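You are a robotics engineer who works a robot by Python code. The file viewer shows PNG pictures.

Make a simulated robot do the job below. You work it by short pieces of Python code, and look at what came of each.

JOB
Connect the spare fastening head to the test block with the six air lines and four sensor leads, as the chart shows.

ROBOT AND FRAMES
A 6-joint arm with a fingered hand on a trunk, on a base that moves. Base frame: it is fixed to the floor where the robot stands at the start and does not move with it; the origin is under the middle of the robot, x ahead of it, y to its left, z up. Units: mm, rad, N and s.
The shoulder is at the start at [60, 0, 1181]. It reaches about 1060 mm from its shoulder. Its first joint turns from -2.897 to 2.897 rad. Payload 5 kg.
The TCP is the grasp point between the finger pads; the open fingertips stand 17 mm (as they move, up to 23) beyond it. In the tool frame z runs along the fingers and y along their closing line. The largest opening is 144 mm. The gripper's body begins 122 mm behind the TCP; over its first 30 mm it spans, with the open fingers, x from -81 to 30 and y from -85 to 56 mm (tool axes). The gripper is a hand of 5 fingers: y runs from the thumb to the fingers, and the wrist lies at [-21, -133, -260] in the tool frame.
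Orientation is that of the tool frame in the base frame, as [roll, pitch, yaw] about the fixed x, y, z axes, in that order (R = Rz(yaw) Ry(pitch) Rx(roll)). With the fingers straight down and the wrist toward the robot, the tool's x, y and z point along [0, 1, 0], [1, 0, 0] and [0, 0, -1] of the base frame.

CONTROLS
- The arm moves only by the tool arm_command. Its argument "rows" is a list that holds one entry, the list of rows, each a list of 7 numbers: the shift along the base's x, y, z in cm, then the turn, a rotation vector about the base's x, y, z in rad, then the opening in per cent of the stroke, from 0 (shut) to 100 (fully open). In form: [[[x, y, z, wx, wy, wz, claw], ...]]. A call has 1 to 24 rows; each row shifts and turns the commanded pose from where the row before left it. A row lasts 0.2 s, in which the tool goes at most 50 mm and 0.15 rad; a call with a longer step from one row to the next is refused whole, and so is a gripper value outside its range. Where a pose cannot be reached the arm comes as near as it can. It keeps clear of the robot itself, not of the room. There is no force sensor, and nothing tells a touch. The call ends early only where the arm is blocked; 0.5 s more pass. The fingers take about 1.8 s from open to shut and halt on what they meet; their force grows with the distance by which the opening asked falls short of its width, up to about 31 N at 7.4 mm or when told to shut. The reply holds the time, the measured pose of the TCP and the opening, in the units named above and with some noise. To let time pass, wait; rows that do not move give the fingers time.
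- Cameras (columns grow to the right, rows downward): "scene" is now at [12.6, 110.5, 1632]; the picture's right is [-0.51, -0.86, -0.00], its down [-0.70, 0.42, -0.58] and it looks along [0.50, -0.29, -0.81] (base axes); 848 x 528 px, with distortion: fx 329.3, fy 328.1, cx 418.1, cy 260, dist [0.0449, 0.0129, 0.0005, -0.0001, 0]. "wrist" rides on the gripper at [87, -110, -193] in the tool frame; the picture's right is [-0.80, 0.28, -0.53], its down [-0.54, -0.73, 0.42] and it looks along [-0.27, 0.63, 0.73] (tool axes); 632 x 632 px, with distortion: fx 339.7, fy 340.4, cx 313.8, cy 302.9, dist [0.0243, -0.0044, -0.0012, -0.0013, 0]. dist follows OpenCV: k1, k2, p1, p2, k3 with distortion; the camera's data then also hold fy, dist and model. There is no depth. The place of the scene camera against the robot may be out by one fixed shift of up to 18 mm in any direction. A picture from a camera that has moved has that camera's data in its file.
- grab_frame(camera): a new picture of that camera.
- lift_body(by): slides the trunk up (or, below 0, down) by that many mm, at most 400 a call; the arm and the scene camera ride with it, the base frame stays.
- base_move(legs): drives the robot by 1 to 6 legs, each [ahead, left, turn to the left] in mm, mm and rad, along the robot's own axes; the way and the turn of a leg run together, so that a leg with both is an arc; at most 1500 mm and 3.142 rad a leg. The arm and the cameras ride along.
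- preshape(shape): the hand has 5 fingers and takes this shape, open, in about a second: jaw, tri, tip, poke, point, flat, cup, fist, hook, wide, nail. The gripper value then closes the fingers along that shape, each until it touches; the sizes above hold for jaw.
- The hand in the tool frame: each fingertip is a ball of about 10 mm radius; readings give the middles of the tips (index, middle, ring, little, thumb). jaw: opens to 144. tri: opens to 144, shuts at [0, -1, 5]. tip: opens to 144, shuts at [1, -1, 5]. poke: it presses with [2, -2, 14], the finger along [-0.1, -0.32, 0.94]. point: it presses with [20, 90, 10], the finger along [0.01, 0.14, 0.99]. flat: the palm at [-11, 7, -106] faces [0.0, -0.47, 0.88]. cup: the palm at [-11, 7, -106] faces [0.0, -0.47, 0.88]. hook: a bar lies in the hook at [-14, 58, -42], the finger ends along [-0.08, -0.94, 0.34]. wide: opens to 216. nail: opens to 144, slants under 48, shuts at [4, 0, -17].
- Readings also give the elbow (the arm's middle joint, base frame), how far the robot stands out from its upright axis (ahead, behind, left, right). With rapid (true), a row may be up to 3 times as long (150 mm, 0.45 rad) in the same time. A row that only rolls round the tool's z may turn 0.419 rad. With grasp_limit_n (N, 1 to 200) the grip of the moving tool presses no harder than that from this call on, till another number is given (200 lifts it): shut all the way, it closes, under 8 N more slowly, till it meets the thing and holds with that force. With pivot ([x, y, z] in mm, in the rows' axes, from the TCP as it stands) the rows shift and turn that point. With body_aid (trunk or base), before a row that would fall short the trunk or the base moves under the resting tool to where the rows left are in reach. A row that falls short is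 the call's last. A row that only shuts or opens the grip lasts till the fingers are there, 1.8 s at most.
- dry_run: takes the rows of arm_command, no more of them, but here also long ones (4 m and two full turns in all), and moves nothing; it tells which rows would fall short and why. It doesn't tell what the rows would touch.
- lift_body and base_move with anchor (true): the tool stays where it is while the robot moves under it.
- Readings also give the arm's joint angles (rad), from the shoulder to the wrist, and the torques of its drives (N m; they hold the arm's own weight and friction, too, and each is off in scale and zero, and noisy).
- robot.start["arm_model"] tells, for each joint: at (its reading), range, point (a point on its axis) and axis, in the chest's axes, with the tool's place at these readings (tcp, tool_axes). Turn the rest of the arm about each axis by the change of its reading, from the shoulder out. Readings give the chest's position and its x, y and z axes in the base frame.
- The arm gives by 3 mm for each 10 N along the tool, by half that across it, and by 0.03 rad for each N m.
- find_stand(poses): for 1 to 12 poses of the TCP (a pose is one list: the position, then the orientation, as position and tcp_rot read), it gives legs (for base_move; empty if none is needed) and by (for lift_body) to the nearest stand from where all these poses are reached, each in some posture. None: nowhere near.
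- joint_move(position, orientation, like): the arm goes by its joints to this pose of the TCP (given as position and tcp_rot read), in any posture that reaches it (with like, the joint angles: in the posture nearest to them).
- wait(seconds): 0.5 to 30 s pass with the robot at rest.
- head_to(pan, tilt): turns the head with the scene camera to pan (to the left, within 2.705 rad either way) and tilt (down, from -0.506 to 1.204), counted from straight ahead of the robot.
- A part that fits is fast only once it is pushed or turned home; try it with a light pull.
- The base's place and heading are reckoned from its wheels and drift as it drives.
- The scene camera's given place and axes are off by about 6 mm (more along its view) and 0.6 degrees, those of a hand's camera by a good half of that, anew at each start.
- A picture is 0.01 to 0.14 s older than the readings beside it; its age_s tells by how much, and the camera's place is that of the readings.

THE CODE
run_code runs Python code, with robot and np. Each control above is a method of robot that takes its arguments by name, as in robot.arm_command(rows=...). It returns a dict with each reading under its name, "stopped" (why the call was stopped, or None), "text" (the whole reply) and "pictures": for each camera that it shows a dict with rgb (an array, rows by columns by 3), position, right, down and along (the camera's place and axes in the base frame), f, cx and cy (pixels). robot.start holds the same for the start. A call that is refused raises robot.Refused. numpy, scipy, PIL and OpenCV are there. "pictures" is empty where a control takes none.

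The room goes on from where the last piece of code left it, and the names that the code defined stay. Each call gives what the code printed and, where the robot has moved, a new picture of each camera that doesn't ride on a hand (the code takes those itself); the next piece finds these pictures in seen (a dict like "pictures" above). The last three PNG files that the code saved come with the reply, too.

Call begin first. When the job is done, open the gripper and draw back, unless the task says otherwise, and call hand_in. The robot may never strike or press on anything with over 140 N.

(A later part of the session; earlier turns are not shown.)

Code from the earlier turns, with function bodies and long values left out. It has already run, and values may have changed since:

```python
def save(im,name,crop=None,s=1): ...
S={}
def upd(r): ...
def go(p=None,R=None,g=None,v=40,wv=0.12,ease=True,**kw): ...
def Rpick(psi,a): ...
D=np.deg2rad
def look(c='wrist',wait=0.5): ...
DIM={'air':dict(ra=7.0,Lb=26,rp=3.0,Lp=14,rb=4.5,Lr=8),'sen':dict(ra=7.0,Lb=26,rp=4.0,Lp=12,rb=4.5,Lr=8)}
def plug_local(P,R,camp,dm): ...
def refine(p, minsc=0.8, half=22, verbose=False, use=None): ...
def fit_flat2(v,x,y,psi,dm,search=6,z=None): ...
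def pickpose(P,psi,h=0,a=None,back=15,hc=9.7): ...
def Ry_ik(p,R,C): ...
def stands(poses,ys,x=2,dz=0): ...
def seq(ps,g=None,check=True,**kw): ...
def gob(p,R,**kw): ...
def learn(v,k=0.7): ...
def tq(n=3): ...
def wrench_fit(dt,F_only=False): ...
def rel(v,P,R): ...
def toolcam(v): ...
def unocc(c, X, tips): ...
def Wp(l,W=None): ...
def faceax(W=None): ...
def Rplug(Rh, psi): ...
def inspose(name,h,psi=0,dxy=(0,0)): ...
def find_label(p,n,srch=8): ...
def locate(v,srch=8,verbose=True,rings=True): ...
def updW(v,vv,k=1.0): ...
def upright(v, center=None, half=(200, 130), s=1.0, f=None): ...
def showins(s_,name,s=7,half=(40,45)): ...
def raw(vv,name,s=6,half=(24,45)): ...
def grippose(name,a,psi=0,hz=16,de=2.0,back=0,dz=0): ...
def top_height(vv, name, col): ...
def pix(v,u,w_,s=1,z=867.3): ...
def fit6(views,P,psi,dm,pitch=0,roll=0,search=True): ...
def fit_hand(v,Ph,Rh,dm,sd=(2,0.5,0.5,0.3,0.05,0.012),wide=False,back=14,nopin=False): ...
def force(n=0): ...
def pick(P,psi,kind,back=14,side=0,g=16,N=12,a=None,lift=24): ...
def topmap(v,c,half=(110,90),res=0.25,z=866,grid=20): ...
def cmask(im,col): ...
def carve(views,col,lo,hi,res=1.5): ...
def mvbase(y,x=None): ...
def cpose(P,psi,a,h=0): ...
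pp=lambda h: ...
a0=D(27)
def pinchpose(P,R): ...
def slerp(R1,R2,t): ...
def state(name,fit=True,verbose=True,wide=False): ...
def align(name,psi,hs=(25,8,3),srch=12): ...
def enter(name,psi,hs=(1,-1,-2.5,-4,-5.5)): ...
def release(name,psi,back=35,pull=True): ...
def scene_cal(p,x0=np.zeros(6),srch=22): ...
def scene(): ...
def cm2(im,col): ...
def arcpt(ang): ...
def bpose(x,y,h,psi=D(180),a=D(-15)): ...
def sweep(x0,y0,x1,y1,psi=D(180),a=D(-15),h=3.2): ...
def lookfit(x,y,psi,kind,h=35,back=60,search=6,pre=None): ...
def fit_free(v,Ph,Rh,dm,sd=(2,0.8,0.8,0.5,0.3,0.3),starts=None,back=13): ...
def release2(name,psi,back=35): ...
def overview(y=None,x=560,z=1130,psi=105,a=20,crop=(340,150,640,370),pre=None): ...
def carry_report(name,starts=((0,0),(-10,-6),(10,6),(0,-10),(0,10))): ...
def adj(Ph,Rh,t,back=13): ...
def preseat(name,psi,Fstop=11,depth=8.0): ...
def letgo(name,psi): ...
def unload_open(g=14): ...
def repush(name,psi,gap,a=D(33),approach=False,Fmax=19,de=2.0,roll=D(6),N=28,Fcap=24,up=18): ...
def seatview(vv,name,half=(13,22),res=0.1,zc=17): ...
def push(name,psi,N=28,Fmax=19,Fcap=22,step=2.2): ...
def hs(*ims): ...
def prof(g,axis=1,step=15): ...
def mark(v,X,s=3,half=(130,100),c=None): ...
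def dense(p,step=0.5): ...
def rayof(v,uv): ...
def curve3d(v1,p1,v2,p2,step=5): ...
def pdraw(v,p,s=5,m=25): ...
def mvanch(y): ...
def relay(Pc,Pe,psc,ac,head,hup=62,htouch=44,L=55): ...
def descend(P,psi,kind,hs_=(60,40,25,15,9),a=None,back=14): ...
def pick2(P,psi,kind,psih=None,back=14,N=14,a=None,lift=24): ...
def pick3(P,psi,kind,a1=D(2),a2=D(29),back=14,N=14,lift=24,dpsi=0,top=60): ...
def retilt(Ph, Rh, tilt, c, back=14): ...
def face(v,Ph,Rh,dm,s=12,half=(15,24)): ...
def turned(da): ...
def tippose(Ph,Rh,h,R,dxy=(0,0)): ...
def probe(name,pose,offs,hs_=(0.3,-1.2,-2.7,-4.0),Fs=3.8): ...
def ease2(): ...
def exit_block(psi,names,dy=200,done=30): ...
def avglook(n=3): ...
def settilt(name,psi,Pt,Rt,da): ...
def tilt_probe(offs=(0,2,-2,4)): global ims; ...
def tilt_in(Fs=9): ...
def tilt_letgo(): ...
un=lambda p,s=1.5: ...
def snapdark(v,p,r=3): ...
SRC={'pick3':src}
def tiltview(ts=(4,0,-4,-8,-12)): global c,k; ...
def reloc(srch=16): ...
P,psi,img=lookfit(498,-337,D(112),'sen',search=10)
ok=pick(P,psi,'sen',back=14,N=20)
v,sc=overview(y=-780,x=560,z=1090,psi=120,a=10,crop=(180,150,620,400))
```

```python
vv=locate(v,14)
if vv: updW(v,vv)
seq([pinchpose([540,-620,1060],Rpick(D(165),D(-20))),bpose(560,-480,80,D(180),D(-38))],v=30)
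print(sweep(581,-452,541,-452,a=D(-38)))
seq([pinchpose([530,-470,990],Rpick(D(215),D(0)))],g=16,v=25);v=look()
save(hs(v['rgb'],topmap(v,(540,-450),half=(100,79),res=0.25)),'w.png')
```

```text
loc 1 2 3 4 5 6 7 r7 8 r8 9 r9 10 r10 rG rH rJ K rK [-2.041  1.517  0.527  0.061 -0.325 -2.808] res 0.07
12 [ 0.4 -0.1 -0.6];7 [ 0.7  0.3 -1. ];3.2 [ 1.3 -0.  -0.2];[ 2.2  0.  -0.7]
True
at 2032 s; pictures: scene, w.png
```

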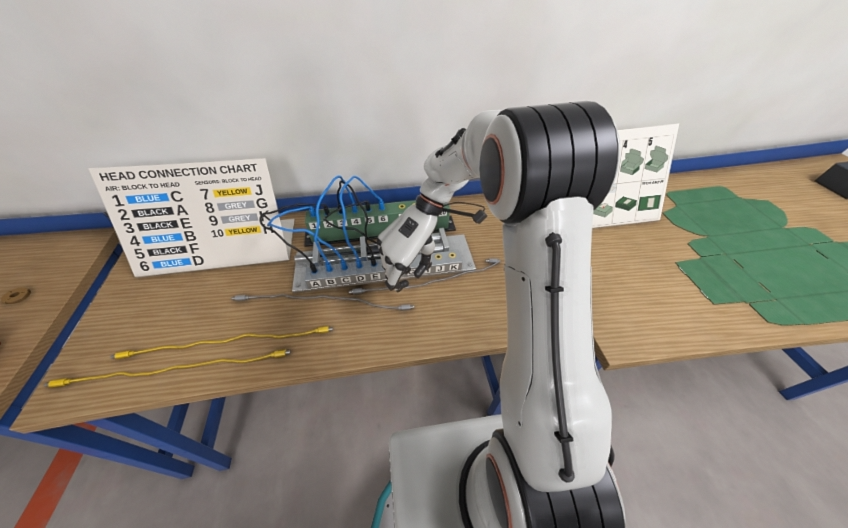

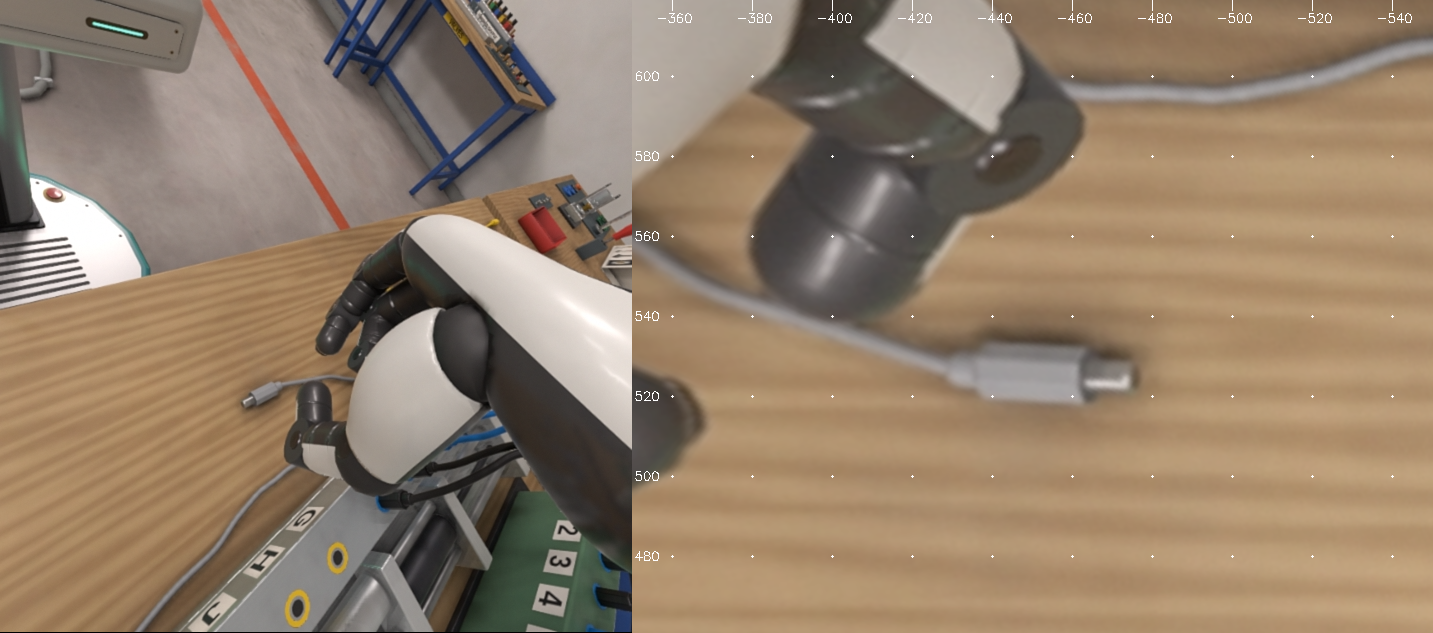

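```python
seq([bpose(548,-460,80,D(160),D(-20))],v=25)
print(sweep(548,-458,478,-440,psi=D(160),a=D(-20)))
seq([pinchpose([470,-450,990],Rpick(D(215),D(0)))],g=16,v=25);v=look()
save(hs(v['rgb'],topmap(v,(480,-430),half=(100,79),res=0.25)),'w.png')
```

```text
12 [ 1.7  0.8 -2.3];7 [ 1.9  0.5 -2.2];3.2 [ 2.1  0.9 -3.3];[ 2.7 -1.9  0.5]
True
at 2051 s; pictures: scene, w.png
```

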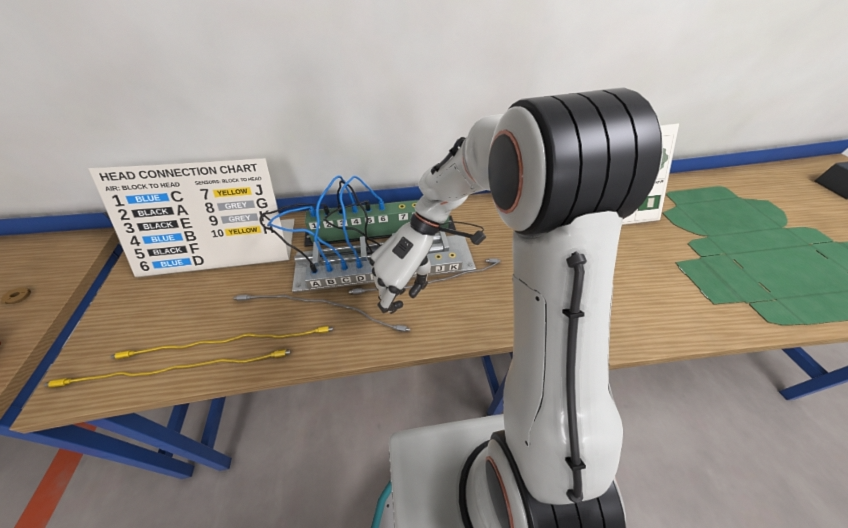

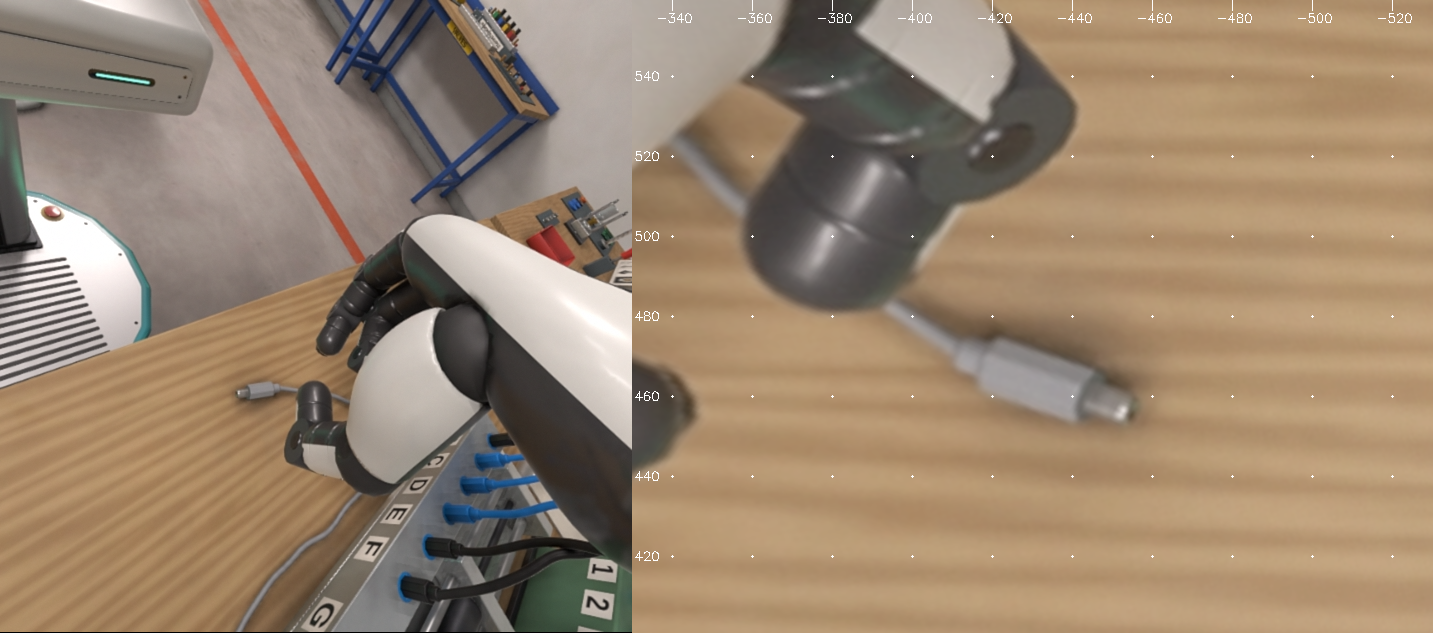

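```python
P,psi,sc_=fit_flat2(v,460,-443,D(252),DIM['sen'],search=6);print(P,np.rad2deg(psi),sc_)
seq([pickpose(P,psi,90,a=D(15))],v=20)
print(pick3(P,psi,'sen',a1=D(27),a2=D(27),N=14,dpsi=D(-2)))
```

```text
[ 459.982 -445.189  867.3  ] 252.17175758334994 105.7922007033741
 h 8 [-0.1  0.8 -0.5] [ 0.1  0.2 -0. ] [ 460.7 -444.8  867.3] 252.4 87
 h 4 [-0.6  0.4 -0.8] [0.  0.  0.7] [ 459.1 -445.5  867.3] 252.0 94
 h 2 [ 0.6  1.1 -0.6] [-0.5 -0.2 -0.2] [ 460.5 -444.9  867.3] 252.1 96
 h 0.7 [0.7 1.3 0.4] [ 0.7 -0.4  2. ] [ 460.6 -444.9  867.3] 252.2 99
 h -0.6 [0.4 1.4 1.4] [ 0.3 -0.6  4.1] [ 460.3 -444.7  867.3] 252.5 99
 shut 9.8 [  4.8  13.1 -16.3] [  3.8 -18.1 -18.5] [0.1 0.1 3.2]
 flat [ 459.827 -445.831  867.3  ] 252.39494147201574 98.60579077547433
 table fit [ 0.176  0.071 -0.066  2.205  0.746 -0.241] 133 [15.532 -2.405 -7.313] [ 0.884 -0.034  0.466]
 lifted 8.0 [  4.8  13.1 -16.3] [  3.3 -17.6 -18.2] [-0.46   0.427 -0.339 -3.588  1.478  0.015] 103
True
at 2068 s; pictures: scene, a.png
```

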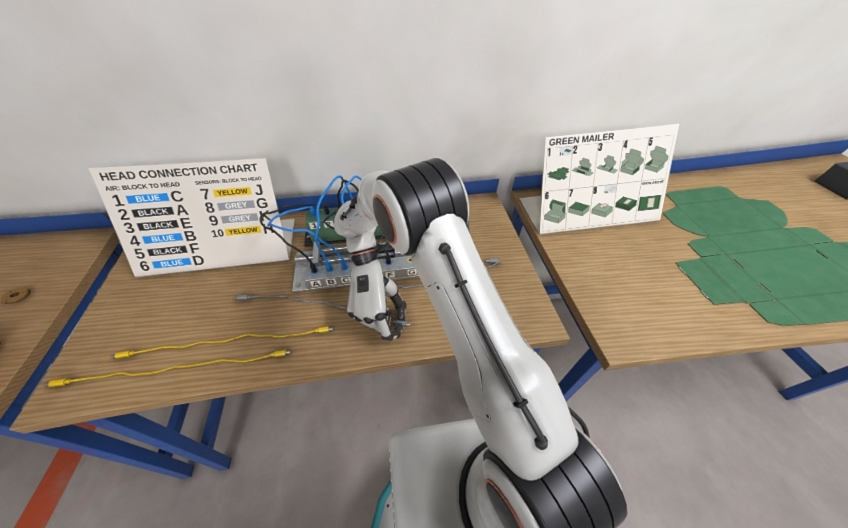

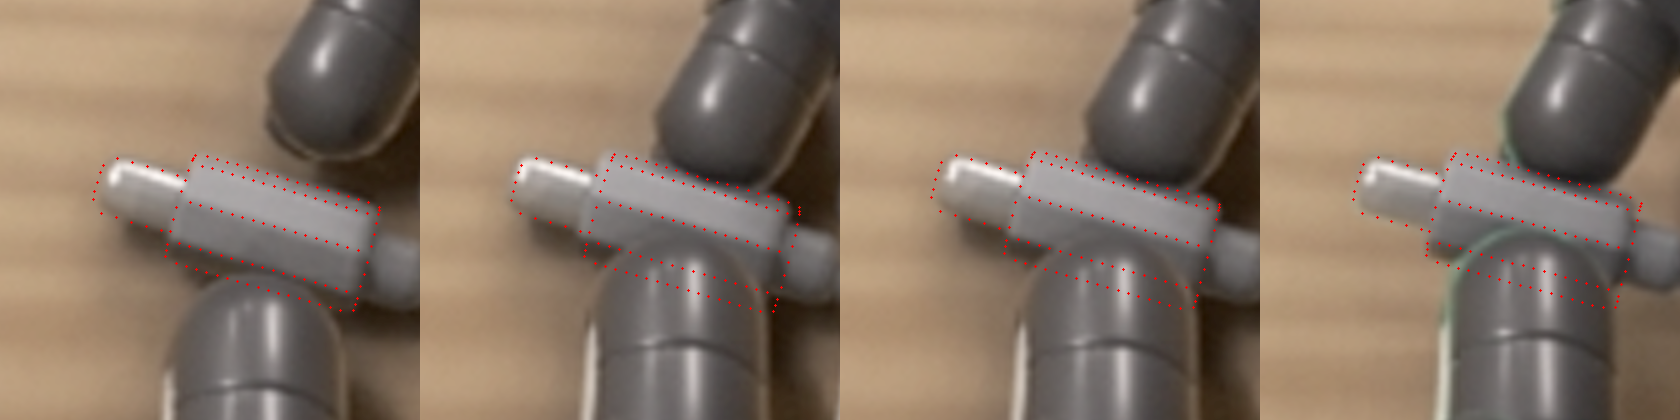

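```python
S['Ph0'],S['Rh0']=S['Ph'],S['Rh'];psi1=D(15)
seq([pinchpose([450,-450,930],Rpick(D(235),D(15))),pinchpose([480,-470,945],Rpick(D(205),D(5)))],v=15,wv=0.06);print(S['w'])
mvanch(-430)
pe,Re=inspose('G',45,psi1,(-40,-10));R0=S['Rc'].copy()
seq([pinchpose([550,-485,960],slerp(R0,Re,0.6)),(pe,Re)],v=15,wv=0.06)
v=tiltview((8,4,0,-4,-8));save(upright(v,s=1.8,half=(260,200))[0],'w.png')
```

```text
7.6
[11.0, -430.6, -0.003]
None [ 481.4 -469.   929.4]
8.1 [  4.6  12.5 -15.5   3.1 -15.7 -18.1]
(0, 0) [ 0.5  0.5 -0.1 11.2 -4.1 -1.2] 147.4
(-6, 2) [ 0.6  0.5 -0.1 11.1 -4.4 -1.3] 147.6
(-12, 4) [ 0.6  0.5 -0.  11.  -4.7 -1. ] 146.1
(6, -2) [ 0.5  0.5 -0.2 11.4 -3.8 -1.3] 147.3
fit tilt 2.5
8 [15.3 -2.4 -6.4] [0.869 0.032 0.494] 29.6
4 [15.6 -2.9 -7.2] [ 0.898 -0.001  0.44 ] 26.1
0 [15.9 -3.4 -8. ] [ 0.923 -0.035  0.383] 22.6
-4 [16.2 -3.8 -8.8] [ 0.943 -0.068  0.325] 19.0
-8 [16.5 -4.3 -9.6] [ 0.959 -0.1    0.266] 15.5
at 2084 s; pictures: scene, a.png, w.png
```

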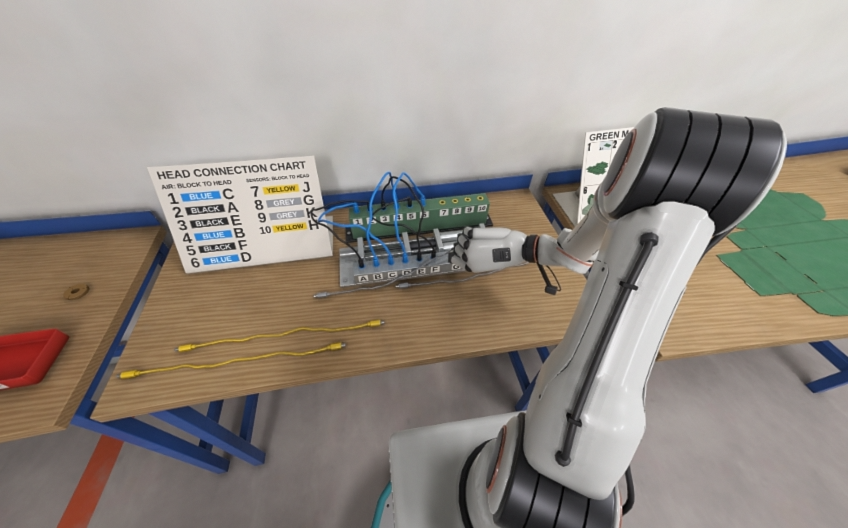

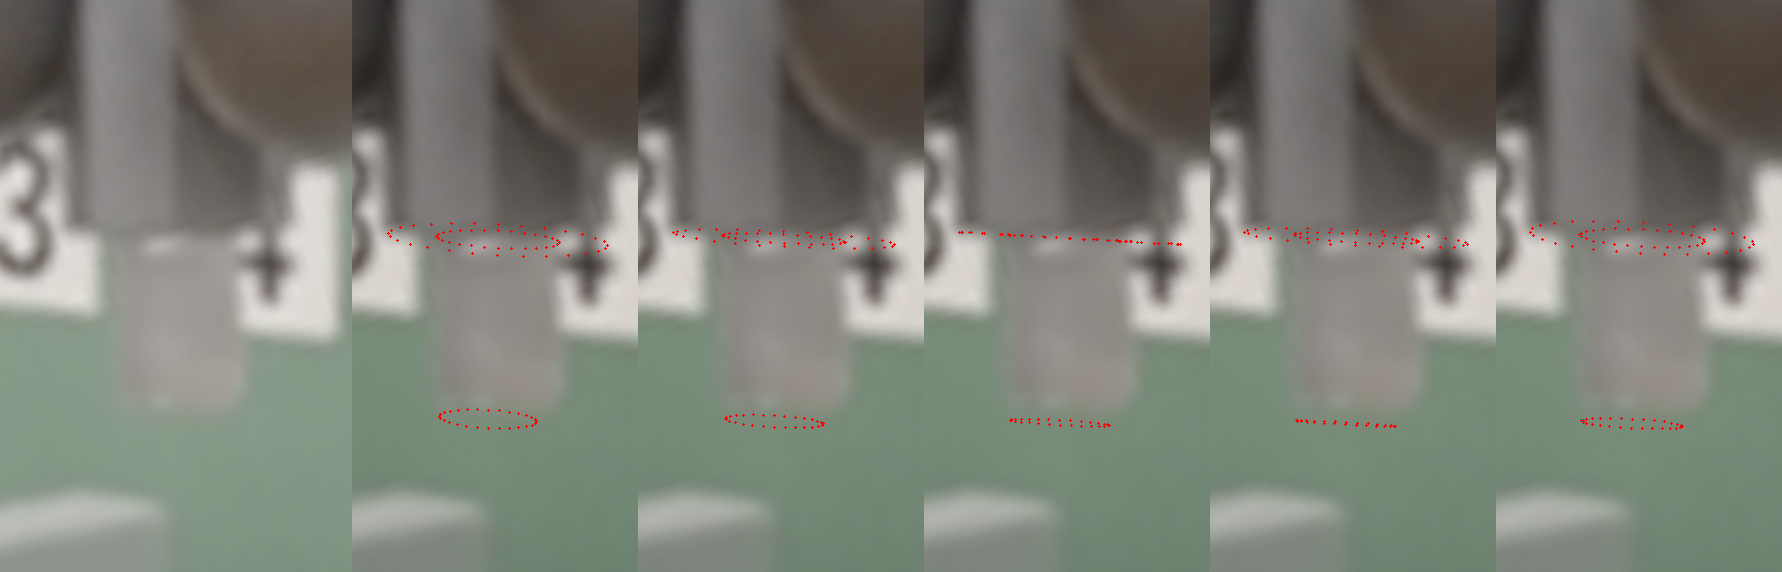

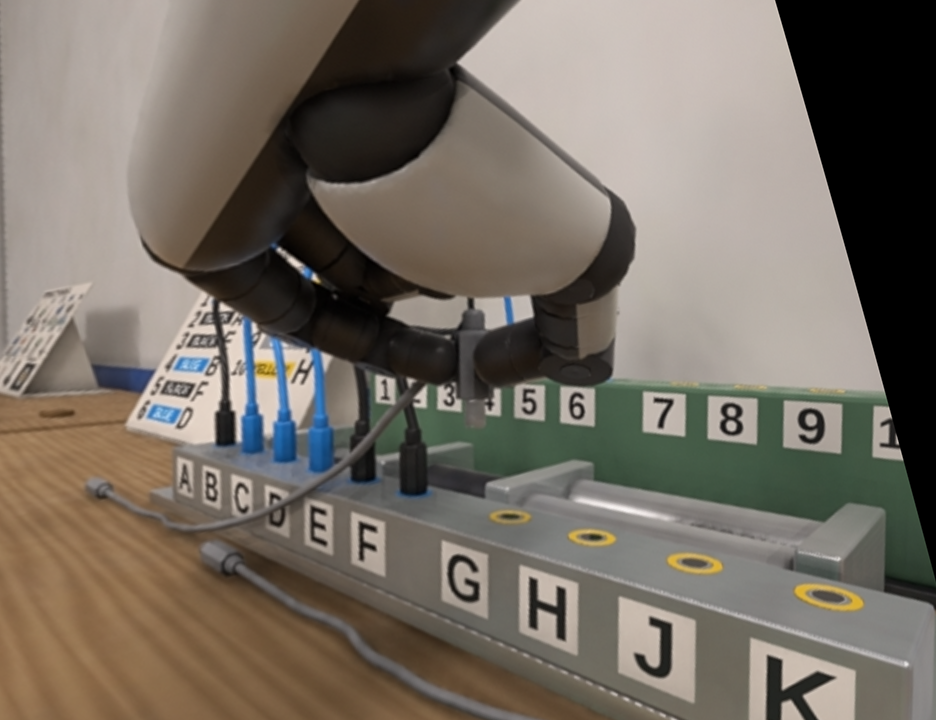

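```python
gob(*inspose('G',80,psi1,(-40,-10)),v=10)
v=tiltview((8,4,0,-4,-8))
```

```text
8.1 [  4.6  12.5 -15.5   3.1 -15.7 -18.1]
(0, 0) [ 0.   0.1 -0.7 13.4 -1.5 -2.5] 159.8
(-6, 2) [ 0.   0.1 -0.7 13.3 -1.4 -2.5] 159.8
(-12, 4) [ 0.   0.1 -0.7 13.3 -1.3 -2.6] 159.8
(6, -2) [-0.3  0.1 -0.1 16.2 -0.3 -2. ] 160.1
fit tilt 6.3
8 [14.4 -2.3 -6.7] [0.862 0.013 0.506] 30.4
4 [14.7 -2.8 -7.5] [ 0.892 -0.02   0.452] 26.9
0 [15.  -3.2 -8.3] [ 0.917 -0.053  0.396] 23.4
-4 [15.4 -3.7 -9.1] [ 0.937 -0.086  0.338] 19.8
-8 [15.7 -4.2 -9.9] [ 0.953 -0.119  0.279] 16.3
at 2087 s; pictures: scene, a.png
```

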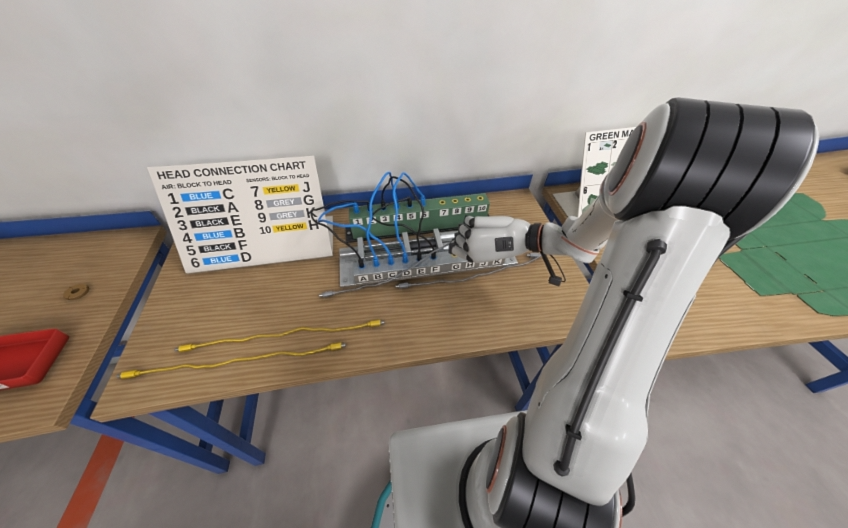

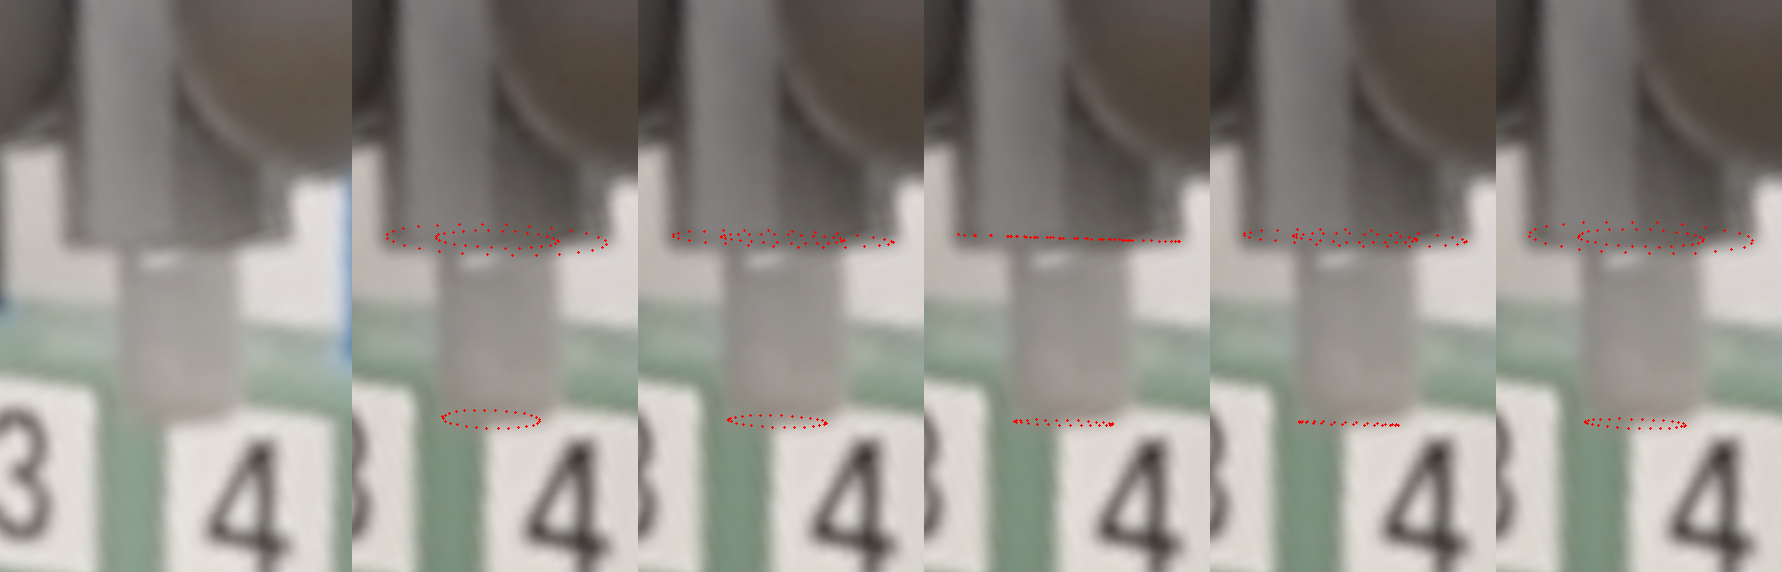

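```python
Pt,Rt=S['Ph'].copy(),S['Rh'].copy();print(Pt,Rt[:,0]);gob(*inspose('G',45,psi1,(-20,-5)),v=10);reloc();S['t0']=None
settilt('G',psi1,Pt,Rt,D(0.0));gob(*S['tl']['tp'](0,25),v=10,wv=0.06)
ims=tilt_probe()
save(hs(*ims[-9:]),'a.png');save(upright(look(wait=0),s=2,half=(260,190))[0],'w.png')
```

```text
[14.788 -2.847 -6.932] [ 0.872 -0.035  0.488]
 loc 5 6 7 8 9 F G rG H rH J rJ rK [-0.477 -5.373 -0.756  0.757  1.057  0.183] res 0.15
tip [ 0.4  1.  13.4] tilt [0.2 0.1] F [0. 0. 0.] w 8.0
tip [ 0.7 -0.8  4.2] tilt [-0.5 -0.3] F [0. 0. 0.] w 8.0
tip [ 0.  -0.4  2.3] tilt [0.  0.2] F [0. 0. 0.] w 8.0
[ 487.42  -636.946  947.57 ]
[0. 0.] 0.3 tip [0.5 0.6 0.7] tilt [0.  0.2] F [ 0.2  0.1 -0.3] w 8.0
[0. 0.] -1.2 tip [ 0.5  0.5 -0.7] tilt [0.  0.2] F [ 0.2  0.2 -0.2] w 8.0
[0. 0.] -2.7 tip [ 0.   0.5 -1.9] tilt [0.  0.2] F [0.4 0.3 1. ] w 7.4
[0. 0.] -4.0 tip [-0.1 -0.  -2.8] tilt [0.  0.1] F [ 0.3 -1.2  1.8] w 6.1
at 2102 s; pictures: scene, a.png, w.png
```

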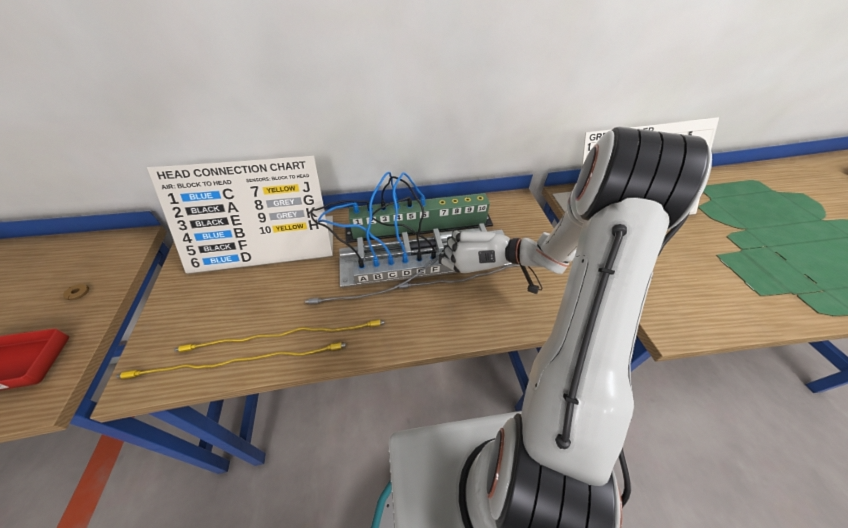

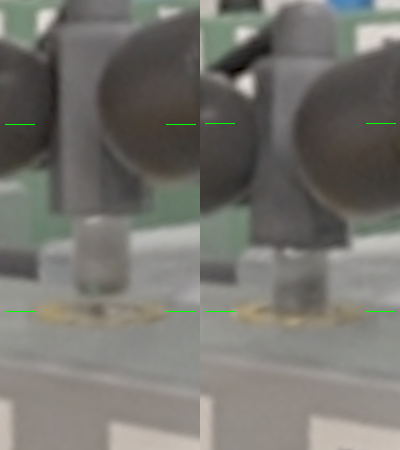

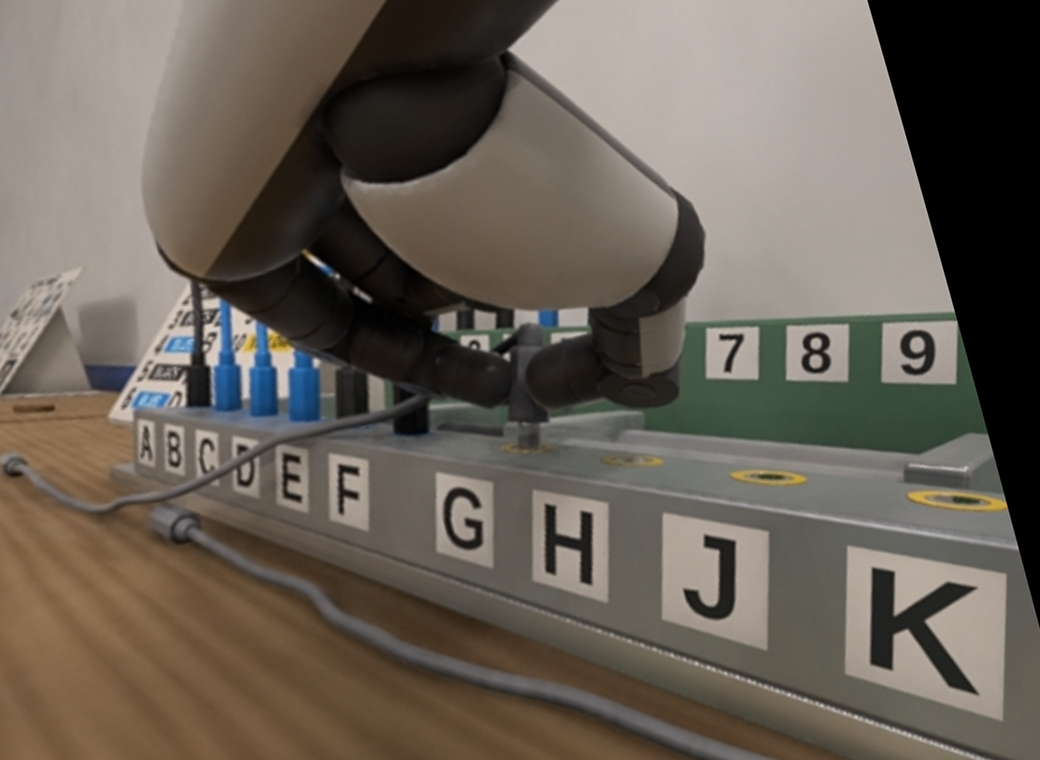

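```python
print(SRC['pick3'])
s_=state('G',fit=False);save(hs(raw(s_['v'],'G',s=8,half=(25,45))),'a.png')
```

```text
    gob(*pp(h+2.0,a2),v=4);go(g=0,grasp_limit_n=N);gob(*pp(lift,a2),v=8);v=look()
    P_,R_,t,sc=fit_hand(v,Ph,Rh,dm);print(' lifted',v['width'],v['tips'][0],v['tips'][4],t,round(sc));S['Ph'],S['Rh']=P_,R_
    save(np.hstack([i0,i1,i2,draw(toolcam(v),P_,R_,dm,s=5,half=42)]),'a.png')
    return np.linalg.norm(v['tips'][0]-v['tips'][4])>23

tip [ 0.   0.  -2.6] tilt [0.  0.1] F [ 0.5 -1.   2.5] w 5.1
at 2102 s; pictures: scene, a.png
```

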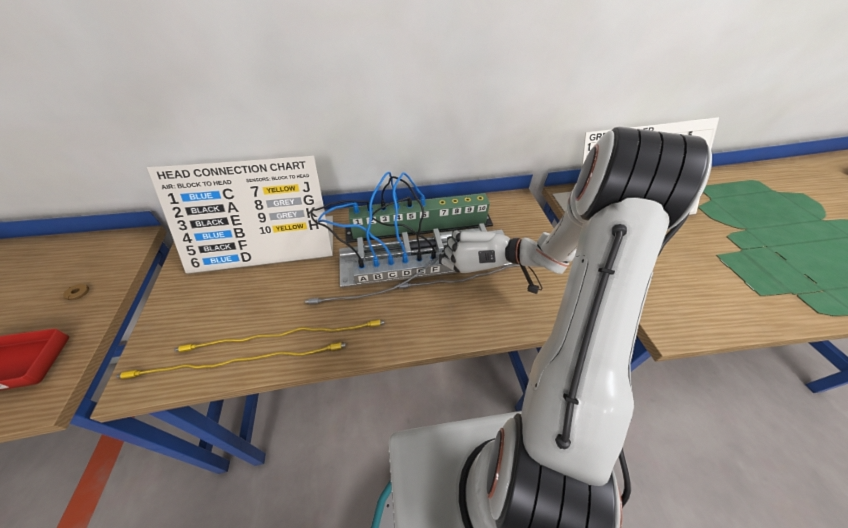

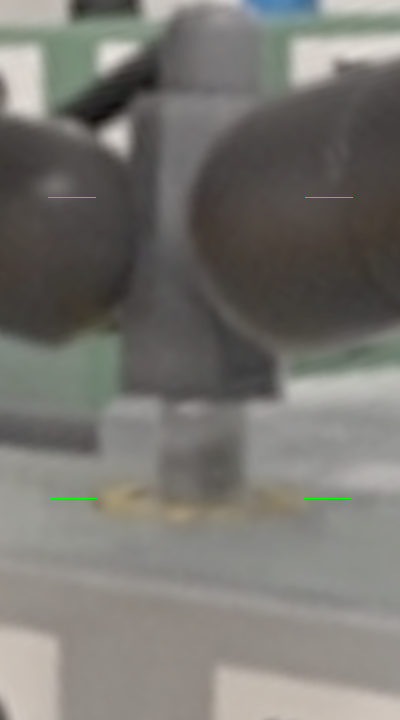

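```python
T=S['tl'];h=T['h'];d=T['d'];ims=[]
for i in range(6):
    h-=1.5;gob(*T['tp'](0,h,d),v=3);print(round(h,1),end=' ');s_=state('G',fit=False);ims.append(raw(s_['v'],'G',s=5,half=(18,45)))
    if s_['F'][2]>10 or s_['tip'][2]<-9: break
T['h']=h;T['F']=s_['F'][2]
save(hs(*ims),'a.png')
```

```text
-5.5 tip [ 0.2  0.1 -3.7] tilt [0.1 0.1] F [ 0.6 -0.2  4.8] w 5.1
-7.0 tip [-0.3 -0.  -4.9] tilt [0.1 0.1] F [1.3 0.  5.5] w 5.0
-8.5 tip [-0.2 -0.1 -5.5] tilt [0.1 0.1] F [0.5 0.6 7.5] w 5.1
-10.0 tip [-0.6  0.1 -6.5] tilt [ 0.2 -0. ] F [ 1.2 -0.5  8.3] w 5.1
-11.5 tip [-0.7 -0.2 -7.8] tilt [0.2 0. ] F [-0.7 -0.4 11.5] w 5.4
at 2107 s; pictures: scene, a.png
```

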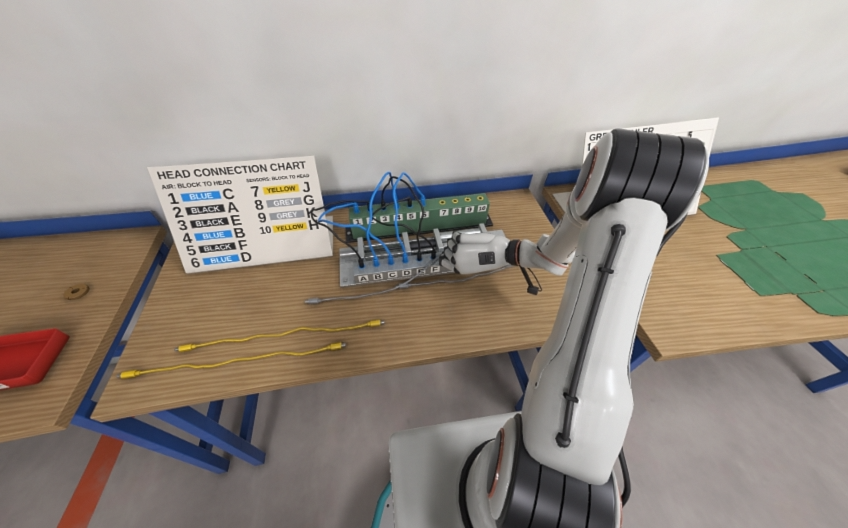

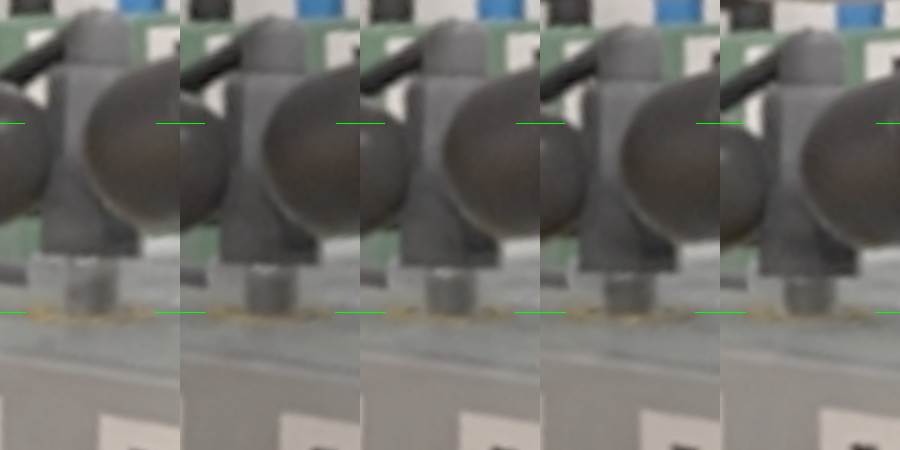

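```python
tilt_letgo();vv=locate(look(),4,False);i0=seatview(vv,'G')
ims=repush('G',psi1,5.5,Fmax=16,Fcap=22)
save(hs(i0,*ims),'a.png')
```

```text
-2.2 [0. 0.] [-0.  -0.5 -0.1] [-0.2 -0.8  7.8] 4.0 -0.9
-4.4 [0.  0.3] [-0.1 -0.5 -0.7] [-0.9 -0.8 11.6] 4.0 -2.1
-6.6 [0.  0.6] [-0.4 -0.4 -1.7] [-0.9 -0.  14.4] 4.0 -2.1
-8.8 [0.3 0.9] [-0.2 -0.5 -5.3] [-2.3 -1.  11.5] 4.2 -2.1
-11.0 [0.3 1.3] [-0.6 -0.5 -5.6] [-1.8 -0.3 15.5] 4.2 -2.1
-13.2 [0.7 1.6] [-0.6 -0.5 -6.4] [-4.1 -2.  19.9] 4.5 -2.2
-15.4 [1.1 2. ] [-0.5 -0.6 -7.2] [-6.6 -1.8 23.1] 4.9 -2.7
at 2121 s; pictures: scene, a.png
```

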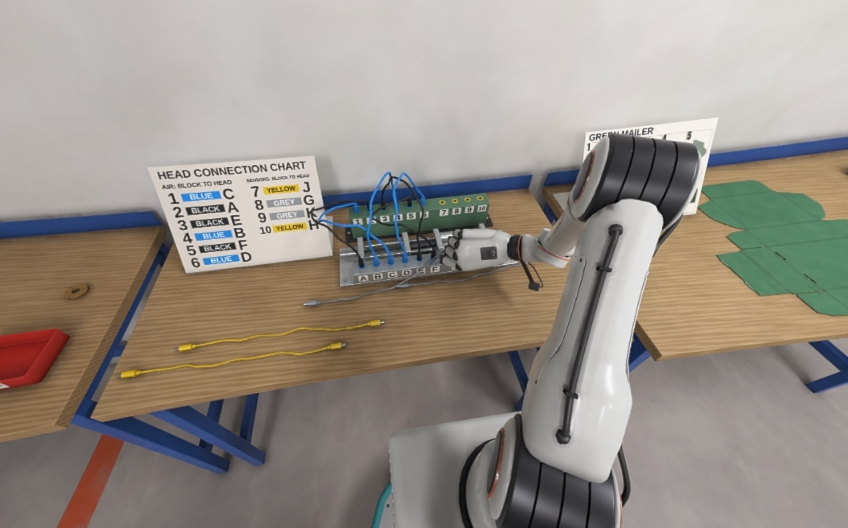

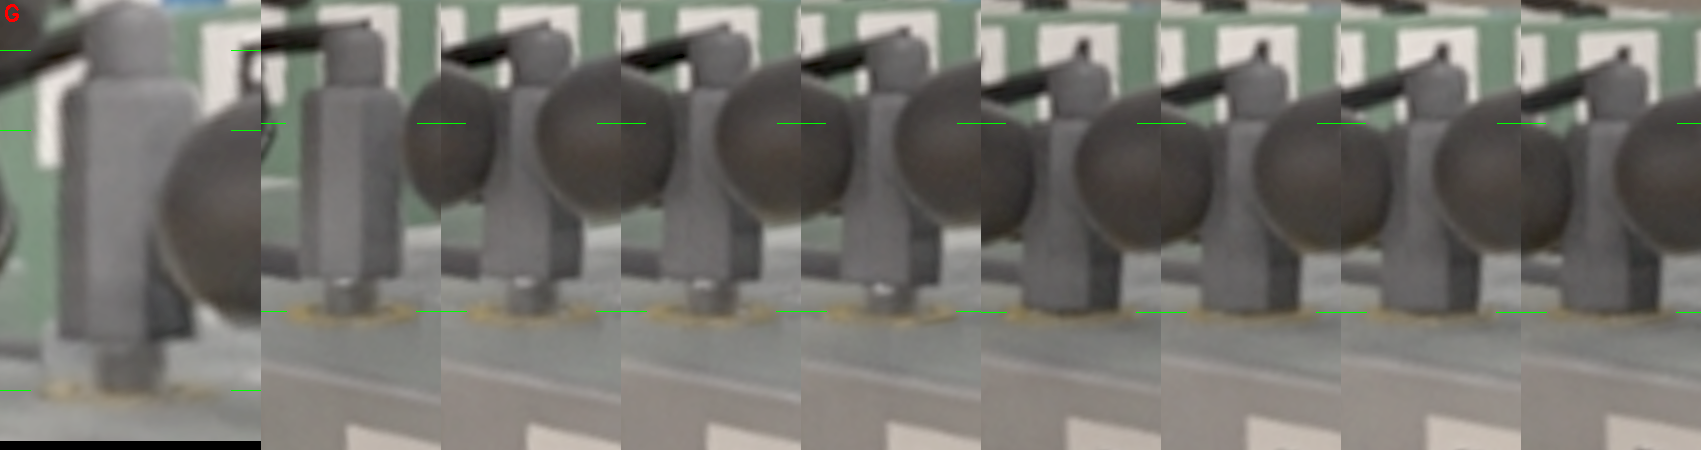

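```python
ease2()
def pulltest(name,Fp=-4.0):
    r=S['rp'];F=r['F'];dz=r['dz'];ims=[]
    for i in range(10):
        dz+=min(max((F-Fp)/3*0.8,0.6),5);p,R=r['gp'](dz=dz);gob(p+[*r['dxy'],0],R,v=4);upd(robot.wait(seconds=0.5));F=force()[2];print(' pull',round(dz,1),round(F,1),end=';')
        if F<Fp+0.7: break
    ims.append(seatview(locate(look(),4,False),name))
    dz-=max(-F-0.5,0)/3;p,R=r['gp'](dz=dz);gob(p+[*r['dxy'],0],R,v=4);upd(robot.wait(seconds=0.5));r['F']=force()[2];r['dz']=dz;print(' now',round(r['F'],1));return ims
ims=pulltest('G')
go(g=16,grasp_limit_n=5);e=np.array([np.cos(psi1),np.sin(psi1),0]);gob(S['rp']['gp'](dz=S['rp']['dz'])[0]-e*30,S['rp']['gp']()[1],v=8)
v=look();vv=locate(v,4,False);save(hs(*ims,seatview(vv,'G'),seatview(vv,'F'),upright(v,s=1.2,half=(260,183))[0]),'a.png')
```

```text
pull -8.9 7.8; pull -5.8 1.4; pull -4.3 -2.0; pull -3.7 -3.4; now -0.1
at 2131 s; pictures: scene, a.png
```

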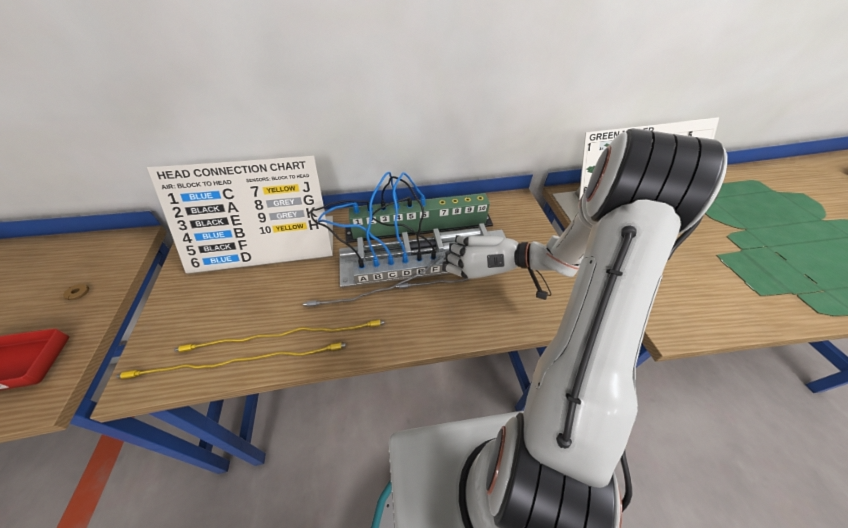

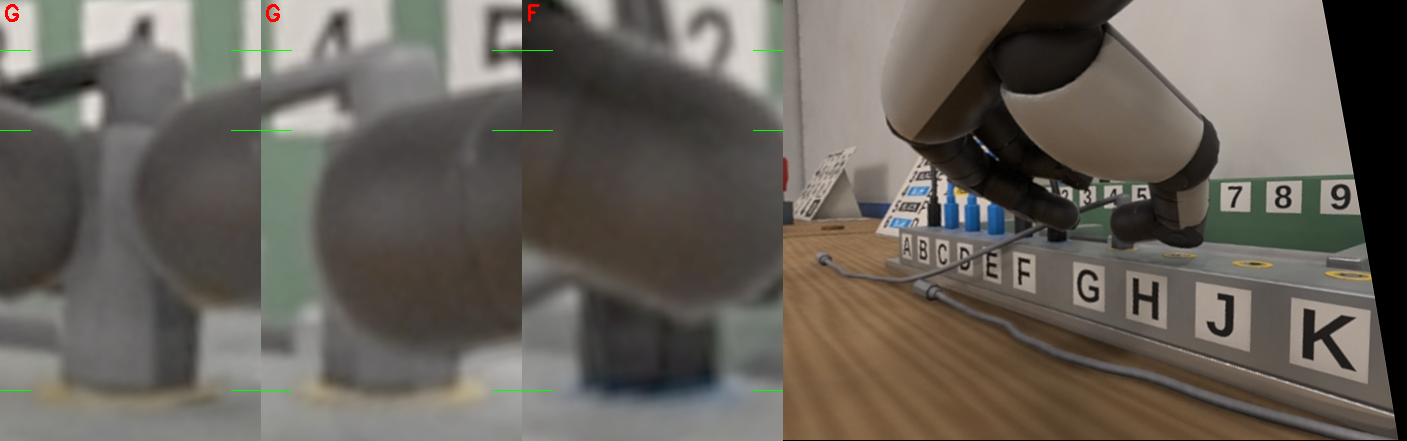

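```python
p0=S['pc'].copy();R0=S['Rc'].copy()
seq([(p0+[-15,-30,10],R0),(p0+[-30,-90,50],R0)],v=12)
v=look();vv=locate(v,5,False);i0=seatview(vv,'G') if vv else None
print(S['q'],S['r']['robot x, y, heading'])
v,sc=overview(y=-640,x=560,z=1090,pre=[(p0+[-60,-140,140],R0)])
save(hs(topmap(sc,(560,-430),half=(400,180),res=0.6,grid=40),*([i0] if i0 is not None else [])),'t.png')
```

```text
[ 0.724  0.667  0.     1.871 -1.449 -1.635 -0.017] [11.0, -430.7, -0.003]
at 2141 s; pictures: scene, w.png, t.png
```

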